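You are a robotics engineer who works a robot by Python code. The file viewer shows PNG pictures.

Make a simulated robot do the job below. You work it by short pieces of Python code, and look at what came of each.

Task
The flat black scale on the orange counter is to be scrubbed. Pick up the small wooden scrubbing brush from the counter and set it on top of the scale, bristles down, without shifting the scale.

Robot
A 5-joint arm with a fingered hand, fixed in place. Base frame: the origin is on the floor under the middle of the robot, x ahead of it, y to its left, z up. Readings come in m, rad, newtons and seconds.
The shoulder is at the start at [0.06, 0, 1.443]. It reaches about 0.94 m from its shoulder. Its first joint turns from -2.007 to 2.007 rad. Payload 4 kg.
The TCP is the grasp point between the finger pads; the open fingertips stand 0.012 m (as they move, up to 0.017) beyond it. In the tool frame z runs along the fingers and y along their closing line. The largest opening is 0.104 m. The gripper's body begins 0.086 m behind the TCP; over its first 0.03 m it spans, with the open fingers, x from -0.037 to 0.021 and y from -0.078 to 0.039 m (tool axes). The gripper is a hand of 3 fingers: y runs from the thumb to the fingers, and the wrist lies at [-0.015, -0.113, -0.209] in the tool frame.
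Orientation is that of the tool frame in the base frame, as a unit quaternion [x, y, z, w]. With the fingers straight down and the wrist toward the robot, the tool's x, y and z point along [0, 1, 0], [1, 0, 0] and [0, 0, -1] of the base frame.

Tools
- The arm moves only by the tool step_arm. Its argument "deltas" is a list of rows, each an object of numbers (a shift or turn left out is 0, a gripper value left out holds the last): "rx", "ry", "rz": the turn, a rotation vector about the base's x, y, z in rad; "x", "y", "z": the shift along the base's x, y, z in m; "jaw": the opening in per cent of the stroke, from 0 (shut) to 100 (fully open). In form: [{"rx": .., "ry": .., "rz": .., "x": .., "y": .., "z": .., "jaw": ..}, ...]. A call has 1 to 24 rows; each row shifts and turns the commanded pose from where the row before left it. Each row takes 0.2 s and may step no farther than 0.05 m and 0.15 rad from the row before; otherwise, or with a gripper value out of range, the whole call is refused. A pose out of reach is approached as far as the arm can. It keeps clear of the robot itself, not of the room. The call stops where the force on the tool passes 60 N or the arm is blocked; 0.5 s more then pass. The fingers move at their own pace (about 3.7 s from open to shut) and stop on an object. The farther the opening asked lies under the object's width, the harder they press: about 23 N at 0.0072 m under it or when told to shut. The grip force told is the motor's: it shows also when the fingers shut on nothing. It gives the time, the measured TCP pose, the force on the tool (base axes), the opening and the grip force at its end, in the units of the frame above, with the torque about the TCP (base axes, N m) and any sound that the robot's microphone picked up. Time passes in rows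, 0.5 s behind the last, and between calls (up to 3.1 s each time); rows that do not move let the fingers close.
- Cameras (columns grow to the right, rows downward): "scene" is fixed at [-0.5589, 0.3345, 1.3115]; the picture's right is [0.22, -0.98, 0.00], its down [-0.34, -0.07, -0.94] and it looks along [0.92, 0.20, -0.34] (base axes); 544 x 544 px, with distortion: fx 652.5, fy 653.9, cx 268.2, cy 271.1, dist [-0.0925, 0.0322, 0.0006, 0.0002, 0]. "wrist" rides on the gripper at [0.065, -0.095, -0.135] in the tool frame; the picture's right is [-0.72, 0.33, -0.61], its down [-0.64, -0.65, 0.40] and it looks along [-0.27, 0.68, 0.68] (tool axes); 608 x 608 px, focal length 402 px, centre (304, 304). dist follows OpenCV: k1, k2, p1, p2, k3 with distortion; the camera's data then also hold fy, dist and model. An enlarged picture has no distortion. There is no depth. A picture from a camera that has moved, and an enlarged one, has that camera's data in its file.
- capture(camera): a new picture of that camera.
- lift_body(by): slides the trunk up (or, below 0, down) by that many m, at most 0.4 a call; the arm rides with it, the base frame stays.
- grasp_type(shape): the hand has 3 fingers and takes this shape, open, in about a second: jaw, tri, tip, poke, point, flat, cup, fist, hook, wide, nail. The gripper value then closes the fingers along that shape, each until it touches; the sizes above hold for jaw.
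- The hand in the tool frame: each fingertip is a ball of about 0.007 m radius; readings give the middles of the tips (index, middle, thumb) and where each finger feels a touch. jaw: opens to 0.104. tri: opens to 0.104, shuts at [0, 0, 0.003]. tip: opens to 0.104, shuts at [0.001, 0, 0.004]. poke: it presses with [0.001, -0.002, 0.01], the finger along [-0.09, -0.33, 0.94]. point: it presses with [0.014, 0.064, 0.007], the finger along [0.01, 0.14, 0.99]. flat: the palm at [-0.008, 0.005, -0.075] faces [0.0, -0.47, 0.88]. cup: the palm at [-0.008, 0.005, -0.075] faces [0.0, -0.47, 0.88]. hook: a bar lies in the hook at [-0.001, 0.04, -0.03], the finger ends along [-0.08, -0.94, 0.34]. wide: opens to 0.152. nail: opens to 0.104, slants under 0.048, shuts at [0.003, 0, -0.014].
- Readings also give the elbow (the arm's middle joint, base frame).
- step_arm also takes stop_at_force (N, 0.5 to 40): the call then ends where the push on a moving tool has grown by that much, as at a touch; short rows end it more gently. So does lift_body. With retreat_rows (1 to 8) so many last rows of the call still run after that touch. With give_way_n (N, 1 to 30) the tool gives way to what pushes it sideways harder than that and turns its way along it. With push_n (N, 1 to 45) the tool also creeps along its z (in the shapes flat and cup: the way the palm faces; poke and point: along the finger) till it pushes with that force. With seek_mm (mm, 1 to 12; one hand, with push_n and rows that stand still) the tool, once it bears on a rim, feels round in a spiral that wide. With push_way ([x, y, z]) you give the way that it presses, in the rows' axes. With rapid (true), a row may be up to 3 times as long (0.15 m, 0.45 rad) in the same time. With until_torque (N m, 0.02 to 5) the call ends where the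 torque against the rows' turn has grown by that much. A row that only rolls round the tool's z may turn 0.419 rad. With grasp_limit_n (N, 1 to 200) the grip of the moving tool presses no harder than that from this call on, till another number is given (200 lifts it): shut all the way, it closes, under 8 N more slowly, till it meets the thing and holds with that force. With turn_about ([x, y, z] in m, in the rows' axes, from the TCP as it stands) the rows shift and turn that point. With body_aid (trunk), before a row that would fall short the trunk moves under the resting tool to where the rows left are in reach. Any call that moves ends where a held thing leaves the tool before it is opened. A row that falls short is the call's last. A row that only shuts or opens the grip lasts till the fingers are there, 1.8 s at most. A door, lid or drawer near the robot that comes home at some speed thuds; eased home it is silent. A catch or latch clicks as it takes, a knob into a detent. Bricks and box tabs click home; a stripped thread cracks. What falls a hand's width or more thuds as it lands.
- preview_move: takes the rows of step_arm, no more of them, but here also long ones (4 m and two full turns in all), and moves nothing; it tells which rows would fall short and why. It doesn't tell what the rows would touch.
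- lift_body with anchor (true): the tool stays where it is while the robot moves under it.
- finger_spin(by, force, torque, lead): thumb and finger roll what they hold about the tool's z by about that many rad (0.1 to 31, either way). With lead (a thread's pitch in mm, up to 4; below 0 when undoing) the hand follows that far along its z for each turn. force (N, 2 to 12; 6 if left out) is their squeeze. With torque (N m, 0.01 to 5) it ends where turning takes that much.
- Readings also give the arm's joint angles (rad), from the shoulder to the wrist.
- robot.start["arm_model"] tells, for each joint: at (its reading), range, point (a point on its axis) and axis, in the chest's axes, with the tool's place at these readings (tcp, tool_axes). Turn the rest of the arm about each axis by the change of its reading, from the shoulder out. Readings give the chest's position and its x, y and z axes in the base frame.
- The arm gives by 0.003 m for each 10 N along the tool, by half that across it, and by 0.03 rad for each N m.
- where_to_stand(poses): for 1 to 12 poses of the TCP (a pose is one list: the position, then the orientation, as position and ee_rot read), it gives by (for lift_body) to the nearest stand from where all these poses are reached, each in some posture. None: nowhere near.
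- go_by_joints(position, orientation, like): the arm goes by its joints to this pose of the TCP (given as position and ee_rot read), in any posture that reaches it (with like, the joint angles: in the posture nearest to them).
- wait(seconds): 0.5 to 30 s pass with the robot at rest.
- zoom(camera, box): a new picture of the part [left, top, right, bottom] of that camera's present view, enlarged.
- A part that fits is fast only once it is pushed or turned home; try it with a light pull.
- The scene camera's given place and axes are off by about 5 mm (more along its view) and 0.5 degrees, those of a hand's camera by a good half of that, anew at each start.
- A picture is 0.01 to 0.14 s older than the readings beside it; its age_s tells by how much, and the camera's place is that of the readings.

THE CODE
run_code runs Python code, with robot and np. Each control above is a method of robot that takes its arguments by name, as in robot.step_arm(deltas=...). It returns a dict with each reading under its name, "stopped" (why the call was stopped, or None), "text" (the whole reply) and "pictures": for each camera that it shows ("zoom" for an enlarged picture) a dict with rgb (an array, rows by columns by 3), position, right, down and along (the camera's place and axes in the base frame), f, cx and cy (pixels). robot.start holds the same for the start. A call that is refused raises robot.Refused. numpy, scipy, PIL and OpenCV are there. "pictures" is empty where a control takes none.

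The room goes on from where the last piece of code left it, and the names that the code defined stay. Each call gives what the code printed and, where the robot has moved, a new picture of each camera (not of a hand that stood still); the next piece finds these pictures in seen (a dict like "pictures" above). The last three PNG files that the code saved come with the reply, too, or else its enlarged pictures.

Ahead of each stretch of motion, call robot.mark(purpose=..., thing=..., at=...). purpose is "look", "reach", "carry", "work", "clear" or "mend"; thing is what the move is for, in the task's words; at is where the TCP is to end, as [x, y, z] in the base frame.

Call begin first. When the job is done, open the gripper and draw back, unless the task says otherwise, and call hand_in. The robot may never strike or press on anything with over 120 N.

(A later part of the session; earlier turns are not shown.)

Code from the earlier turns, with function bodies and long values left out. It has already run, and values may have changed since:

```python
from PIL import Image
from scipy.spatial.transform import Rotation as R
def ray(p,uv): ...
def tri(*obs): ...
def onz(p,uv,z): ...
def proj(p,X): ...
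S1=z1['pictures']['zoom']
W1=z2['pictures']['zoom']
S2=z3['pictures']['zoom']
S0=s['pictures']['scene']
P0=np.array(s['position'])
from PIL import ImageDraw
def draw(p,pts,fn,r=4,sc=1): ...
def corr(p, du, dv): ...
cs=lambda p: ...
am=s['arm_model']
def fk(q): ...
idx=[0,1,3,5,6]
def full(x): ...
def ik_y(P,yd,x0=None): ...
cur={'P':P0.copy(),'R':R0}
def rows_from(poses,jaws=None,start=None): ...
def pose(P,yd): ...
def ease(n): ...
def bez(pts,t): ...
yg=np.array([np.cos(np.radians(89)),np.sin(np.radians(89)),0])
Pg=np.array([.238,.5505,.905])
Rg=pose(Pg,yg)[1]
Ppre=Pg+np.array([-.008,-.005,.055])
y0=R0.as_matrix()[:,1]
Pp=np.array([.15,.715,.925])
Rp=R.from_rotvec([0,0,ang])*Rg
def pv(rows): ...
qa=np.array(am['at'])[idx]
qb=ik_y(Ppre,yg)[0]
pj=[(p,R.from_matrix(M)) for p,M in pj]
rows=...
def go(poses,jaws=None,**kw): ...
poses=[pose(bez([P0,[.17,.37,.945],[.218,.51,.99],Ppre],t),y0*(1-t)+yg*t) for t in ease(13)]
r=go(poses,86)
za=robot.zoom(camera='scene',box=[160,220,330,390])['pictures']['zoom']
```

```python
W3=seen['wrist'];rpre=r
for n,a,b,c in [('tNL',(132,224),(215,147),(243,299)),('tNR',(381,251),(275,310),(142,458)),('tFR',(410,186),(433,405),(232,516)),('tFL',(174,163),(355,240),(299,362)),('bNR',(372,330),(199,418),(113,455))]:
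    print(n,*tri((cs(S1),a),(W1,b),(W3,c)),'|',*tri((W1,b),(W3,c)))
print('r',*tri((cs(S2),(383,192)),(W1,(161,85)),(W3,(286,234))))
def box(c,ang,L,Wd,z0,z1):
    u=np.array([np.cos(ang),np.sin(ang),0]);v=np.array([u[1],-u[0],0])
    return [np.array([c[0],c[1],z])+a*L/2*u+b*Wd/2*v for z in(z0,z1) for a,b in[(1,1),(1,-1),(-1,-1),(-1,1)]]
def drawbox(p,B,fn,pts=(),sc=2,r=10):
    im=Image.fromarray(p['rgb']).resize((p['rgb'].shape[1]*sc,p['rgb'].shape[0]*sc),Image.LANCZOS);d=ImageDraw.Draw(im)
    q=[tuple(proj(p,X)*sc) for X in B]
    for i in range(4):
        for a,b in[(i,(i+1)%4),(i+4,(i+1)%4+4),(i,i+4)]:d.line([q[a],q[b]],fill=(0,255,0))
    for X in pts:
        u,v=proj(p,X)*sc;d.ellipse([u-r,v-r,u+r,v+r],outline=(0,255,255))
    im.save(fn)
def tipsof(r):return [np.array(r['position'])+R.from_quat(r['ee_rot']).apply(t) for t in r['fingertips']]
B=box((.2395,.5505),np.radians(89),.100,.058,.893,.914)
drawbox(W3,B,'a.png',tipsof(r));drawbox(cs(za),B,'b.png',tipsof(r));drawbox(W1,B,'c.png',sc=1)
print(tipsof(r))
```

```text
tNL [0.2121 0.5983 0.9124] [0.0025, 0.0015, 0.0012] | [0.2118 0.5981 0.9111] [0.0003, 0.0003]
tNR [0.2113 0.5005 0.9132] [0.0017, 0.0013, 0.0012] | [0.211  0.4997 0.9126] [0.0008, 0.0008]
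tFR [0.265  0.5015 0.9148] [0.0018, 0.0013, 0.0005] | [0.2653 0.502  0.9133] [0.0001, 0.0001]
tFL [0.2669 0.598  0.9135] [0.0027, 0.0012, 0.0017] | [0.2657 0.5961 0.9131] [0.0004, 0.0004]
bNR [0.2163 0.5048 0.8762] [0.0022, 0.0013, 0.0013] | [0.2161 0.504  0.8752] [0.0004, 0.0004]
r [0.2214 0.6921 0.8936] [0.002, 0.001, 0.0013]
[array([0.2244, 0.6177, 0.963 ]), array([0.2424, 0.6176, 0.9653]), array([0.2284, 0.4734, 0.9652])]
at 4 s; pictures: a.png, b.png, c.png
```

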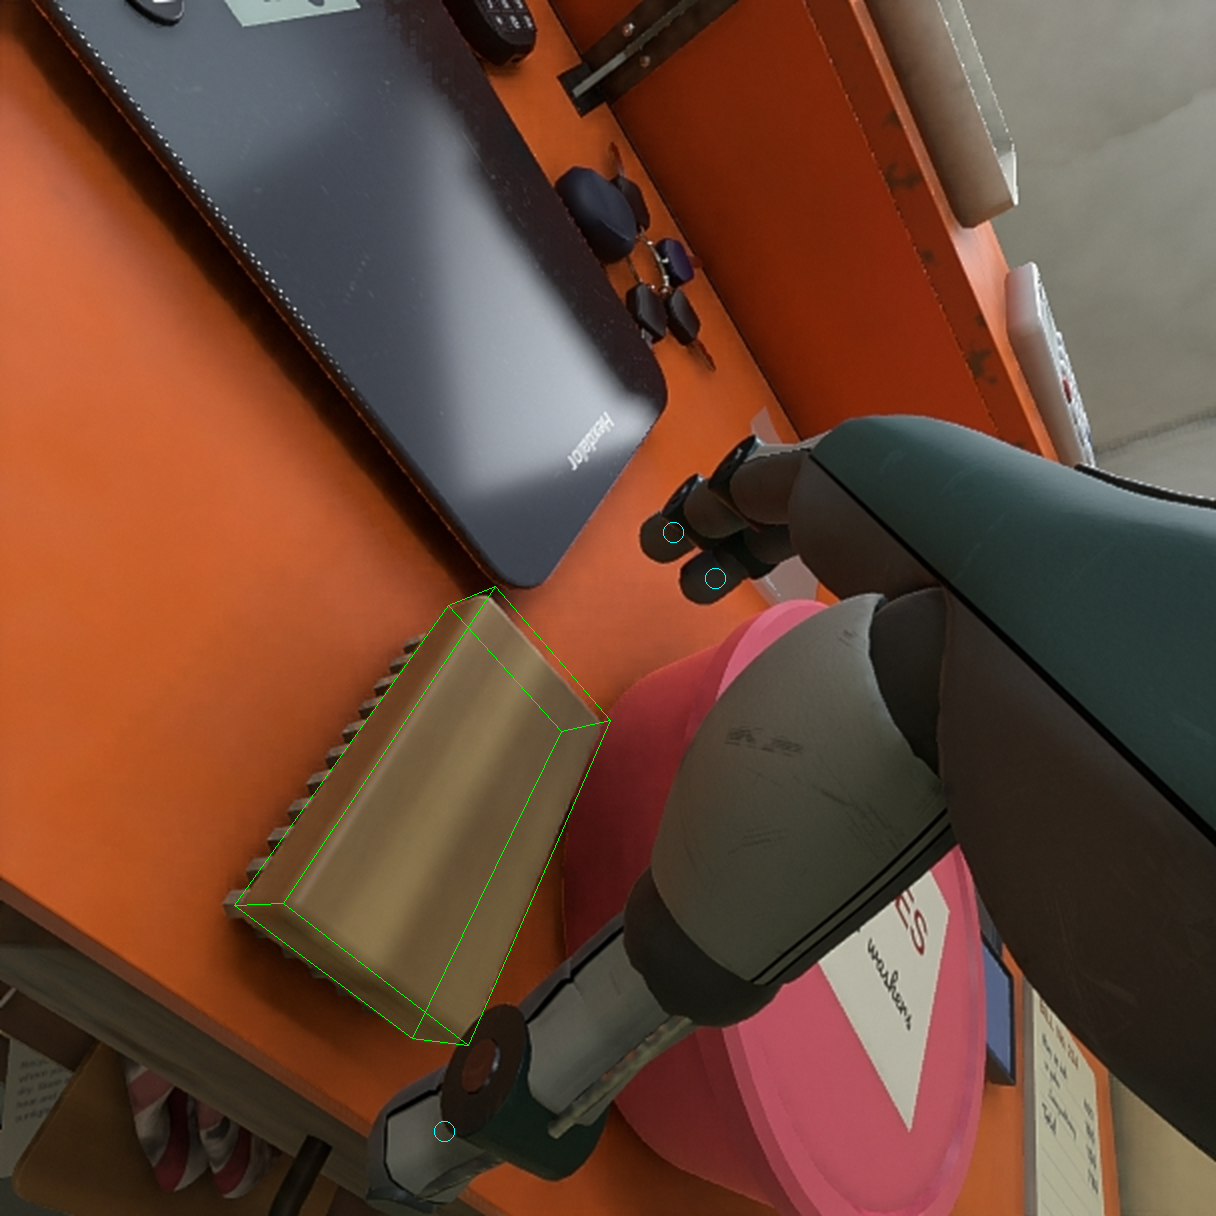

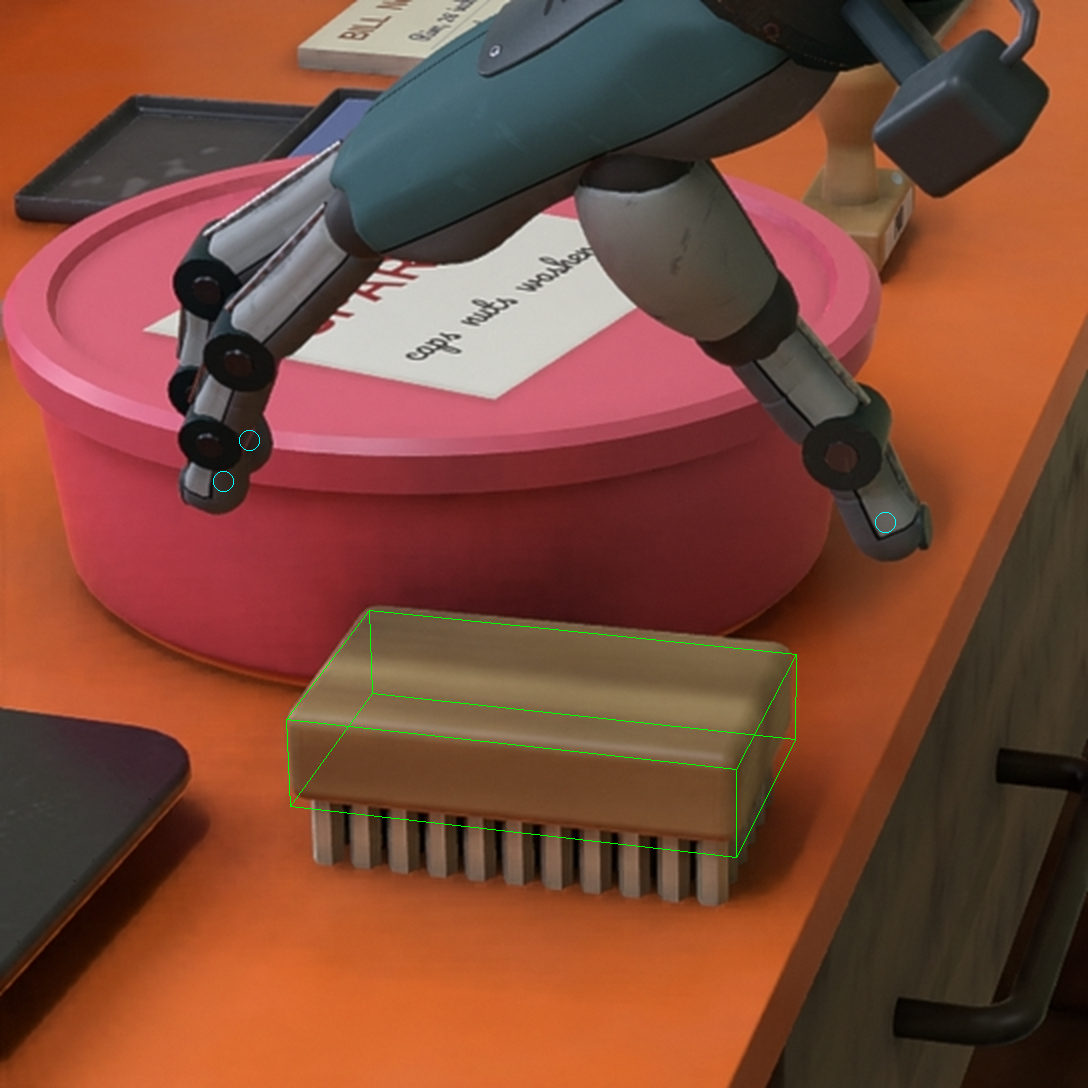

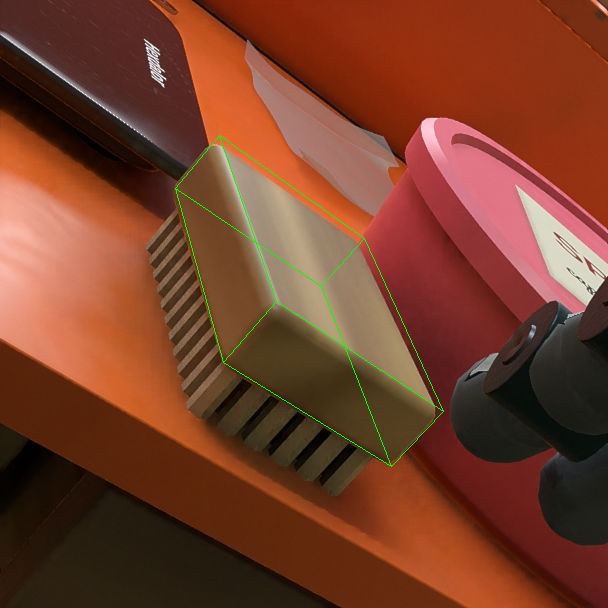

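```python
Pg=np.array([.2365,.5495,.9065]);yg2=yg+np.array([0,0,.035])
robot.mark(purpose='reach',thing='small wooden scrubbing brush',at=Pg.tolist())
poses=[pose(Ppre+(Pg-Ppre)*t,yg*(1-t)+yg2*t) for t in ease(6)]
r=go(poses,[85,83,81,79,78,78])
if not r['stopped'] and np.linalg.norm(r['ft_force'])<3:
    r=go([poses[-1]]*2,0,grasp_limit_n=10)
zb=robot.zoom(camera='scene',box=[160,240,330,410])['pictures']['zoom']
print(tipsof(r))
```

```text
time: 5.8
position: [0.2371, 0.5504, 0.9064]
ee_rot: [0.011, 0.992, 0.015, 0.122]
ft_force: [0.4, -0.8, 0.6]
ft_torque: [0.02, 0.0, -0.03]
width: 0.1192
grasp_force: 0.0
shape: wide
fingertips: [[0.0054, 0.0643, -0.0013], [-0.0108, 0.0656, 0.0001], [0.0005, -0.0638, -0.0017]]
joint angles: [-1.257, 1.445, 0.0, 1.487, 0.0, -0.506, -0.374]
elbow: [0.1648, 0.3238, 1.4493]
joints allow a turn about the tool's z of: [0.0, 0.0]
trunk travel left (down, up): [-0.956, 0.034]
chest position: [-0.0005, -0.0003, 1.4428]
chest axes: [[1.0, 0.0, 0.0], [0.0, 1.0, -0.0003], [0.0, 0.0003, 1.0]]
time: 7.7
position: [0.2366, 0.5498, 0.9062]
ee_rot: [0.011, 0.993, 0.017, 0.12]
ft_force: [1.3, -0.5, 2.2]
mean force: [0.25, -0.26, 1.19]
ft_torque: [0.07, 0.0, -0.03]
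width: 0.1035
grasp_force: 8.7
shape: wide
fingertips: [[0.0056, 0.0588, 0.0037], [-0.0109, 0.0549, 0.0037], [-0.0012, -0.0594, 0.0018]]
touch: [[0.0083, 0.0499, -0.0102], [-0.0105, 0.0492, 0.0043], [0.0004, -0.0506, -0.012]]
joint angles: [-1.258, 1.443, 0.0, 1.491, 0.0, -0.51, -0.372]
elbow: [0.1643, 0.3262, 1.4508]
joints allow a turn about the tool's z of: [0.0, 0.0]
trunk travel left (down, up): [-0.956, 0.034]
chest position: [-0.0005, -0.0006, 1.4428]
chest axes: [[1.0, -0.0001, 0.0], [0.0001, 1.0, 0.0], [0.0, 0.0, 1.0]]
[array([0.2331, 0.6088, 0.9034]), array([0.249 , 0.6045, 0.9072]), array([0.2371, 0.4905, 0.9026])]
at 8 s; pictures: scene, wrist, 027_zoom.png
```

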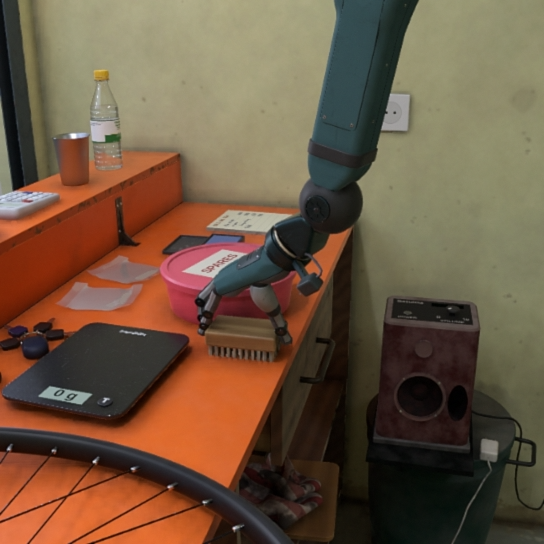

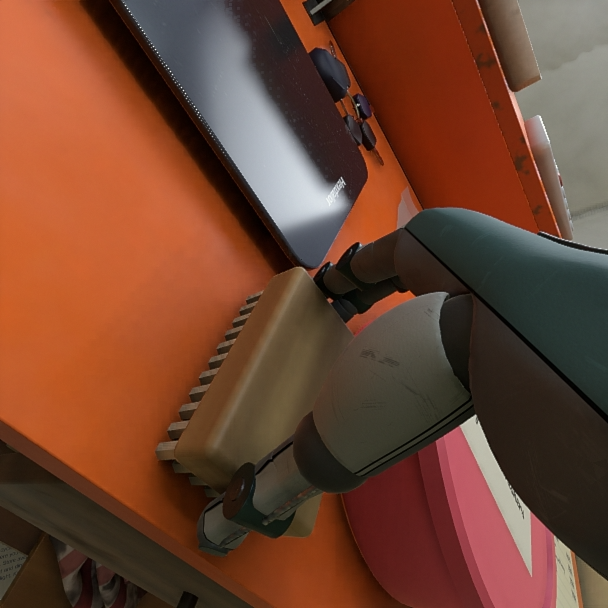

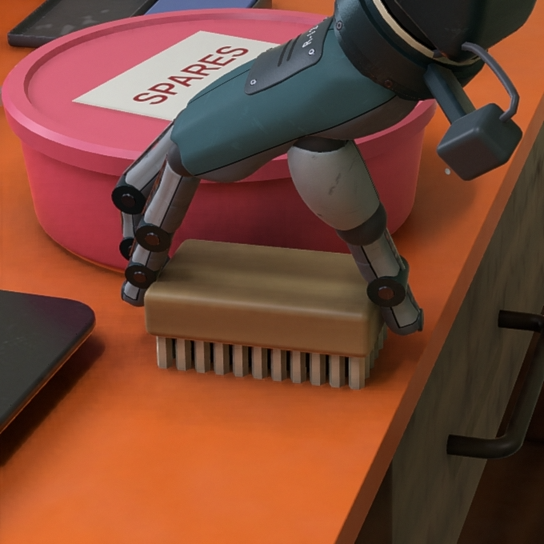

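```python
Wg=seen['wrist'];rg=r;Rg=cur['R']
Pp=np.array([.145,.714,Pg[2]+.018])
az=lambda P:np.arctan2(P[1]+.0007,P[0]-.0595)
def carry(P):return np.array(P),R.from_rotvec([0,0,az(P)-az(Pg)])*Rg
robot.mark(purpose='carry',thing='small wooden scrubbing brush',at=Pp.tolist())
Pl=Pg+np.array([-.003,0,.035])
r=go([carry(Pg+(Pl-Pg)*t) for t in [.1,.3,.55,.8,1]])
zb=robot.zoom(camera='scene',box=[160,220,330,390])['pictures']['zoom']
```

```text
time: 9.0
position: [0.2329, 0.5491, 0.9415]
ee_rot: [0.009, 0.993, 0.016, 0.119]
ft_force: [0.6, 0.2, -1.2]
ft_torque: [-0.02, 0.0, 0.01]
width: 0.1002
grasp_force: 9.6
shape: wide
fingertips: [[0.0056, 0.0588, 0.0037], [-0.0113, 0.056, 0.0036], [-0.0001, -0.0599, 0.0019]]
touch: [[0.007, 0.051, -0.0064], [-0.0108, 0.0508, 0.004], [0.0004, -0.0491, -0.0108]]
joint angles: [-1.262, 1.344, 0.0, 1.587, 0.0, -0.504, -0.37]
elbow: [0.1627, 0.3214, 1.4814]
joints allow a turn about the tool's z of: [0.0, 0.0]
trunk travel left (down, up): [-0.956, 0.034]
chest position: [-0.0006, -0.0005, 1.4428]
chest axes: [[1.0, 0.0, 0.0001], [0.0, 1.0, -0.0001], [-0.0001, 0.0001, 1.0]]
at 9 s; pictures: scene, wrist, 030_zoom.png
```

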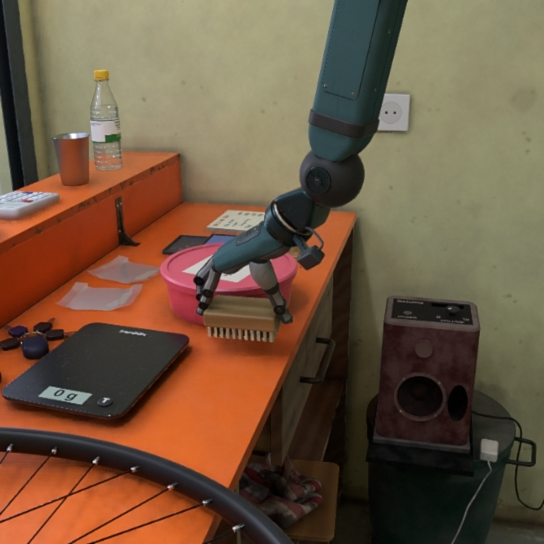

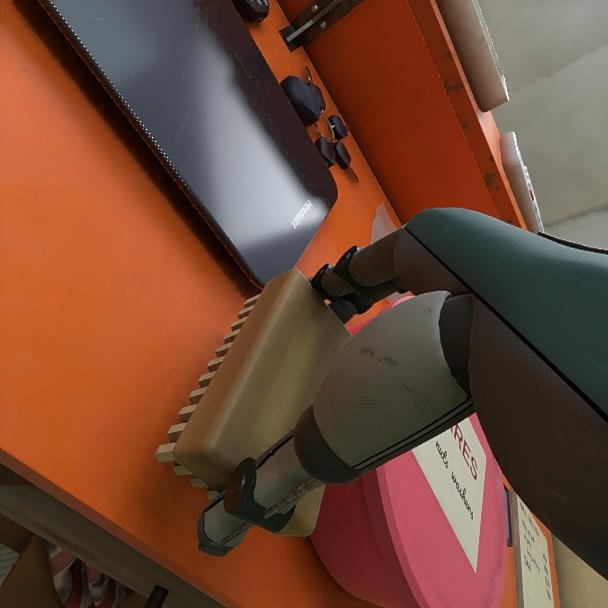

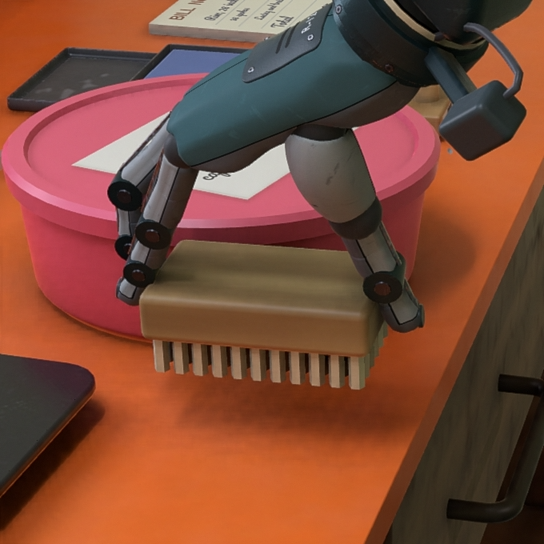

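```python
Pp=np.array([.141,.715,.9245]);Pa=Pp+[0,0,.010]
robot.mark(purpose='carry',thing='small wooden scrubbing brush',at=Pp.tolist())
poses=[carry(bez([Pl,[.222,.565,.975],[.143,.712,.98],Pa],t)) for t in ease(13)]
down=[carry(Pa-[0,0,d]) for d in (.004,.007,.0095,.0115,.013)]
t=pv(rows_from(poses+down));print(t)
if 'every row' in t:
    r=go(poses)
    if not r['stopped'] and r['width']>.09:
        r=go(down,stop_at_force=2.5)
zb=robot.zoom(camera='scene',box=[0,260,210,470])['pictures']['zoom']
```

```text
every row is in reach
time: 12.1
position: [0.1418, 0.7152, 0.9349]
ee_rot: [-0.086, 0.989, 0.03, 0.118]
ft_force: [-1.4, 0.7, -1.0]
ft_torque: [0.01, 0.03, -0.02]
width: 0.1
grasp_force: 9.8
shape: wide
fingertips: [[0.0056, 0.0588, 0.0037], [-0.0113, 0.056, 0.0036], [-0.0001, -0.0599, 0.0019]]
touch: [[0.007, 0.0516, -0.0071], [-0.0111, 0.05, 0.0038], [0.0014, -0.0491, -0.0109]]
joint angles: [-1.456, 1.635, 0.0, 0.806, 0.0, -0.021, -0.37]
elbow: [0.0995, 0.3329, 1.3821]
joints allow a turn about the tool's z of: [0.0, 0.0]
trunk travel left (down, up): [-0.956, 0.034]
chest position: [-0.0005, -0.0002, 1.4428]
chest axes: [[1.0, 0.0, 0.0], [0.0, 1.0, -0.0004], [0.0, 0.0004, 1.0]]
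time: 13.3
position: [0.1414, 0.715, 0.9277]
ee_rot: [-0.086, 0.989, 0.031, 0.118]
ft_force: [-0.1, 0.2, 0.5]
ft_torque: [0.07, 0.02, 0.02]
width: 0.0999
grasp_force: 9.5
shape: wide
fingertips: [[0.0061, 0.0596, 0.0026], [-0.0113, 0.056, 0.0036], [-0.0001, -0.0599, 0.0019]]
touch: [[0.0063, 0.0516, -0.0069], [-0.0107, 0.0506, 0.0041], [0.0007, -0.0494, -0.0109]]
joint angles: [-1.456, 1.658, 0.0, 0.78, 0.0, -0.017, -0.368]
elbow: [0.0986, 0.3322, 1.3744]
joints allow a turn about the tool's z of: [0.0, 0.0]
trunk travel left (down, up): [-0.956, 0.034]
chest position: [-0.0005, -0.0003, 1.4428]
chest axes: [[1.0, 0.0, 0.0], [0.0, 1.0, -0.0002], [0.0, 0.0002, 1.0]]
stopped in row 4: the force on the tool changed by as much as was asked; the commanded pose now lies on the row's line, as far along as the tool got
at 13 s; pictures: scene, wrist, 035_zoom.png
```

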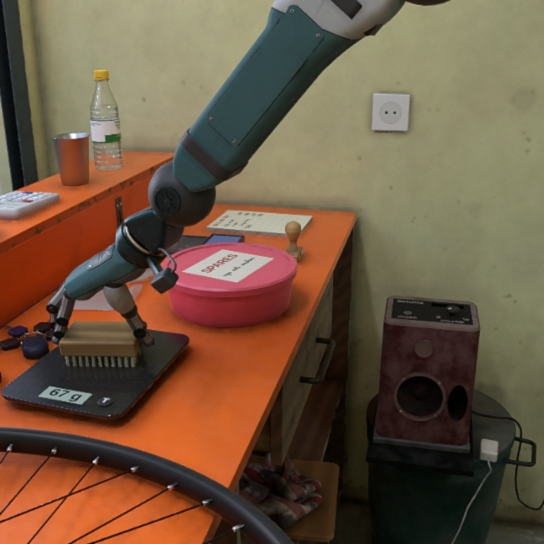

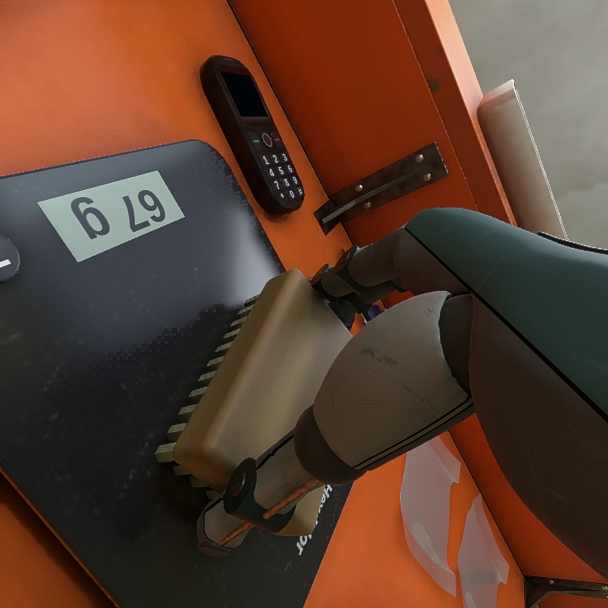

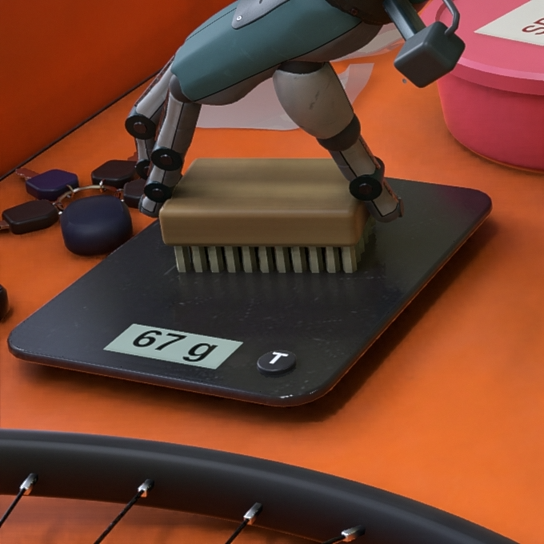

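```python
Pc=cur['P'].copy();Pe=np.array([.128,.60,1.05])
robot.mark(purpose='clear',thing='small wooden scrubbing brush',at=Pe.tolist())
up=[carry(bez([Pc,Pc+[0,0,.08],[.137,.68,1.04],Pe],t)) for t in ease(9)]
t=pv(rows_from(up));print(t)
r=go([(cur['P'],cur['R'])],88)
if r['width']>.118 and 'every row' in t:
    r=go(up,100)
zb=robot.zoom(camera='scene',box=[0,260,210,470])['pictures']['zoom']
sc=robot.capture(camera='scene')['pictures']['scene']
Image.fromarray(zb['rgb']).save('a.png')
Image.fromarray(np.clip(np.abs(zb['rgb'].astype(int)-S2['rgb'])*3,0,255).astype('uint8')).save('b.png')
Image.fromarray(np.clip(np.abs(sc['rgb'].astype(int)-S0['rgb'])*3,0,255).astype('uint8')).save('c.png')
```

```text
every row is in reach
time: 14.7
position: [0.1424, 0.7148, 0.9282]
ee_rot: [-0.086, 0.989, 0.031, 0.118]
ft_force: [0.5, -0.3, 0.9]
mean force: [-0.08, 0.08, 0.09]
ft_torque: [0.01, 0.0, -0.02]
width: 0.1338
grasp_force: 0.0
shape: wide
fingertips: [[0.0059, 0.0744, -0.0069], [-0.0106, 0.074, -0.0046], [-0.0004, -0.0738, -0.0066]]
joint angles: [-1.456, 1.656, 0.0, 0.784, 0.0, -0.019, -0.37]
elbow: [0.097, 0.3321, 1.3761]
joints allow a turn about the tool's z of: [0.0, 0.0]
trunk travel left (down, up): [-0.956, 0.034]
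chest position: [-0.0005, -0.0002, 1.4428]
chest axes: [[1.0, 0.0, 0.0], [0.0, 1.0, -0.0003], [0.0, 0.0003, 1.0]]
time: 16.9
position: [0.1265, 0.6005, 1.0515]
ee_rot: [-0.089, 0.989, 0.027, 0.118]
ft_force: [0.1, 0.3, 0.2]
ft_torque: [-0.03, -0.01, 0.02]
width: 0.1523
grasp_force: 0.1
shape: wide
fingertips: [[0.0052, 0.0837, -0.0156], [-0.0113, 0.0832, -0.0129], [0.0005, -0.0843, -0.0149]]
joint angles: [-1.457, 1.075, 0.0, 1.7, 0.0, -0.347, -0.374]
elbow: [0.0956, 0.3119, 1.5719]
joints allow a turn about the tool's z of: [0.0, 0.0]
trunk travel left (down, up): [-0.956, 0.034]
chest position: [-0.0006, -0.0004, 1.4428]
chest axes: [[1.0, 0.0, 0.0001], [0.0, 1.0, -0.0002], [-0.0001, 0.0002, 1.0]]
at 17 s; pictures: scene, wrist, a.png, b.png, c.png
```

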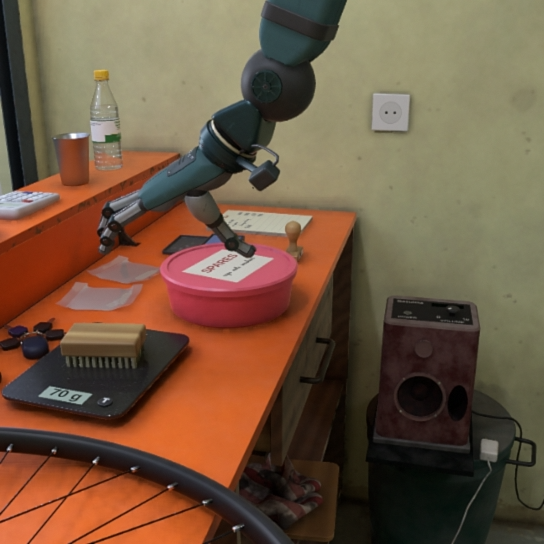

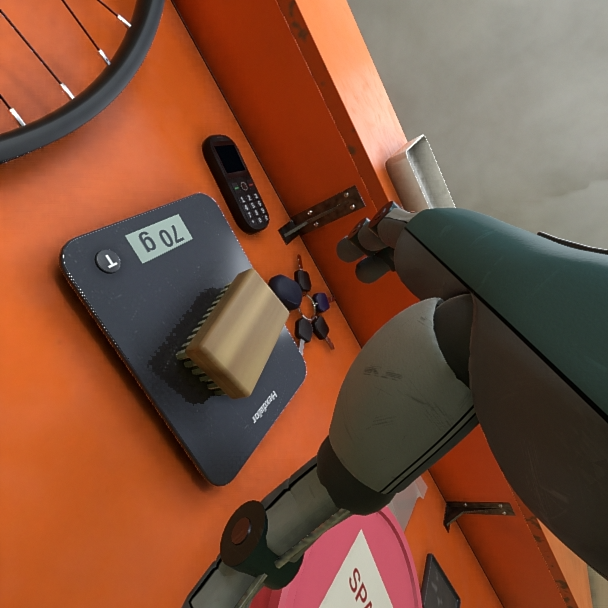

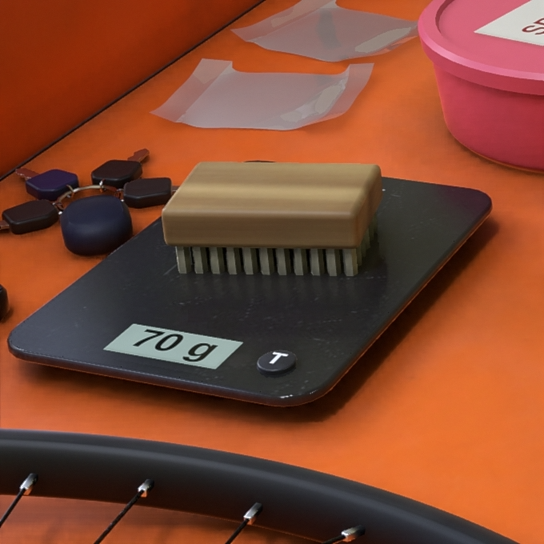

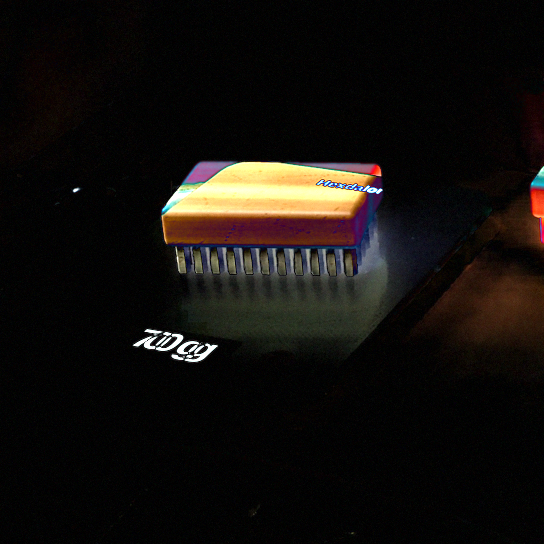

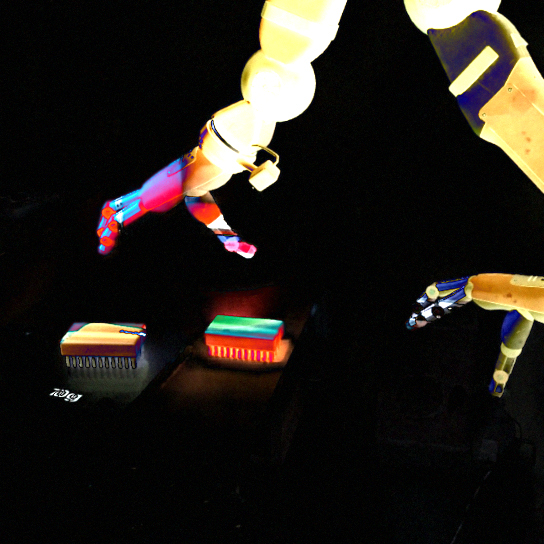

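Request:
hand_in()

```text
Handed in.
```

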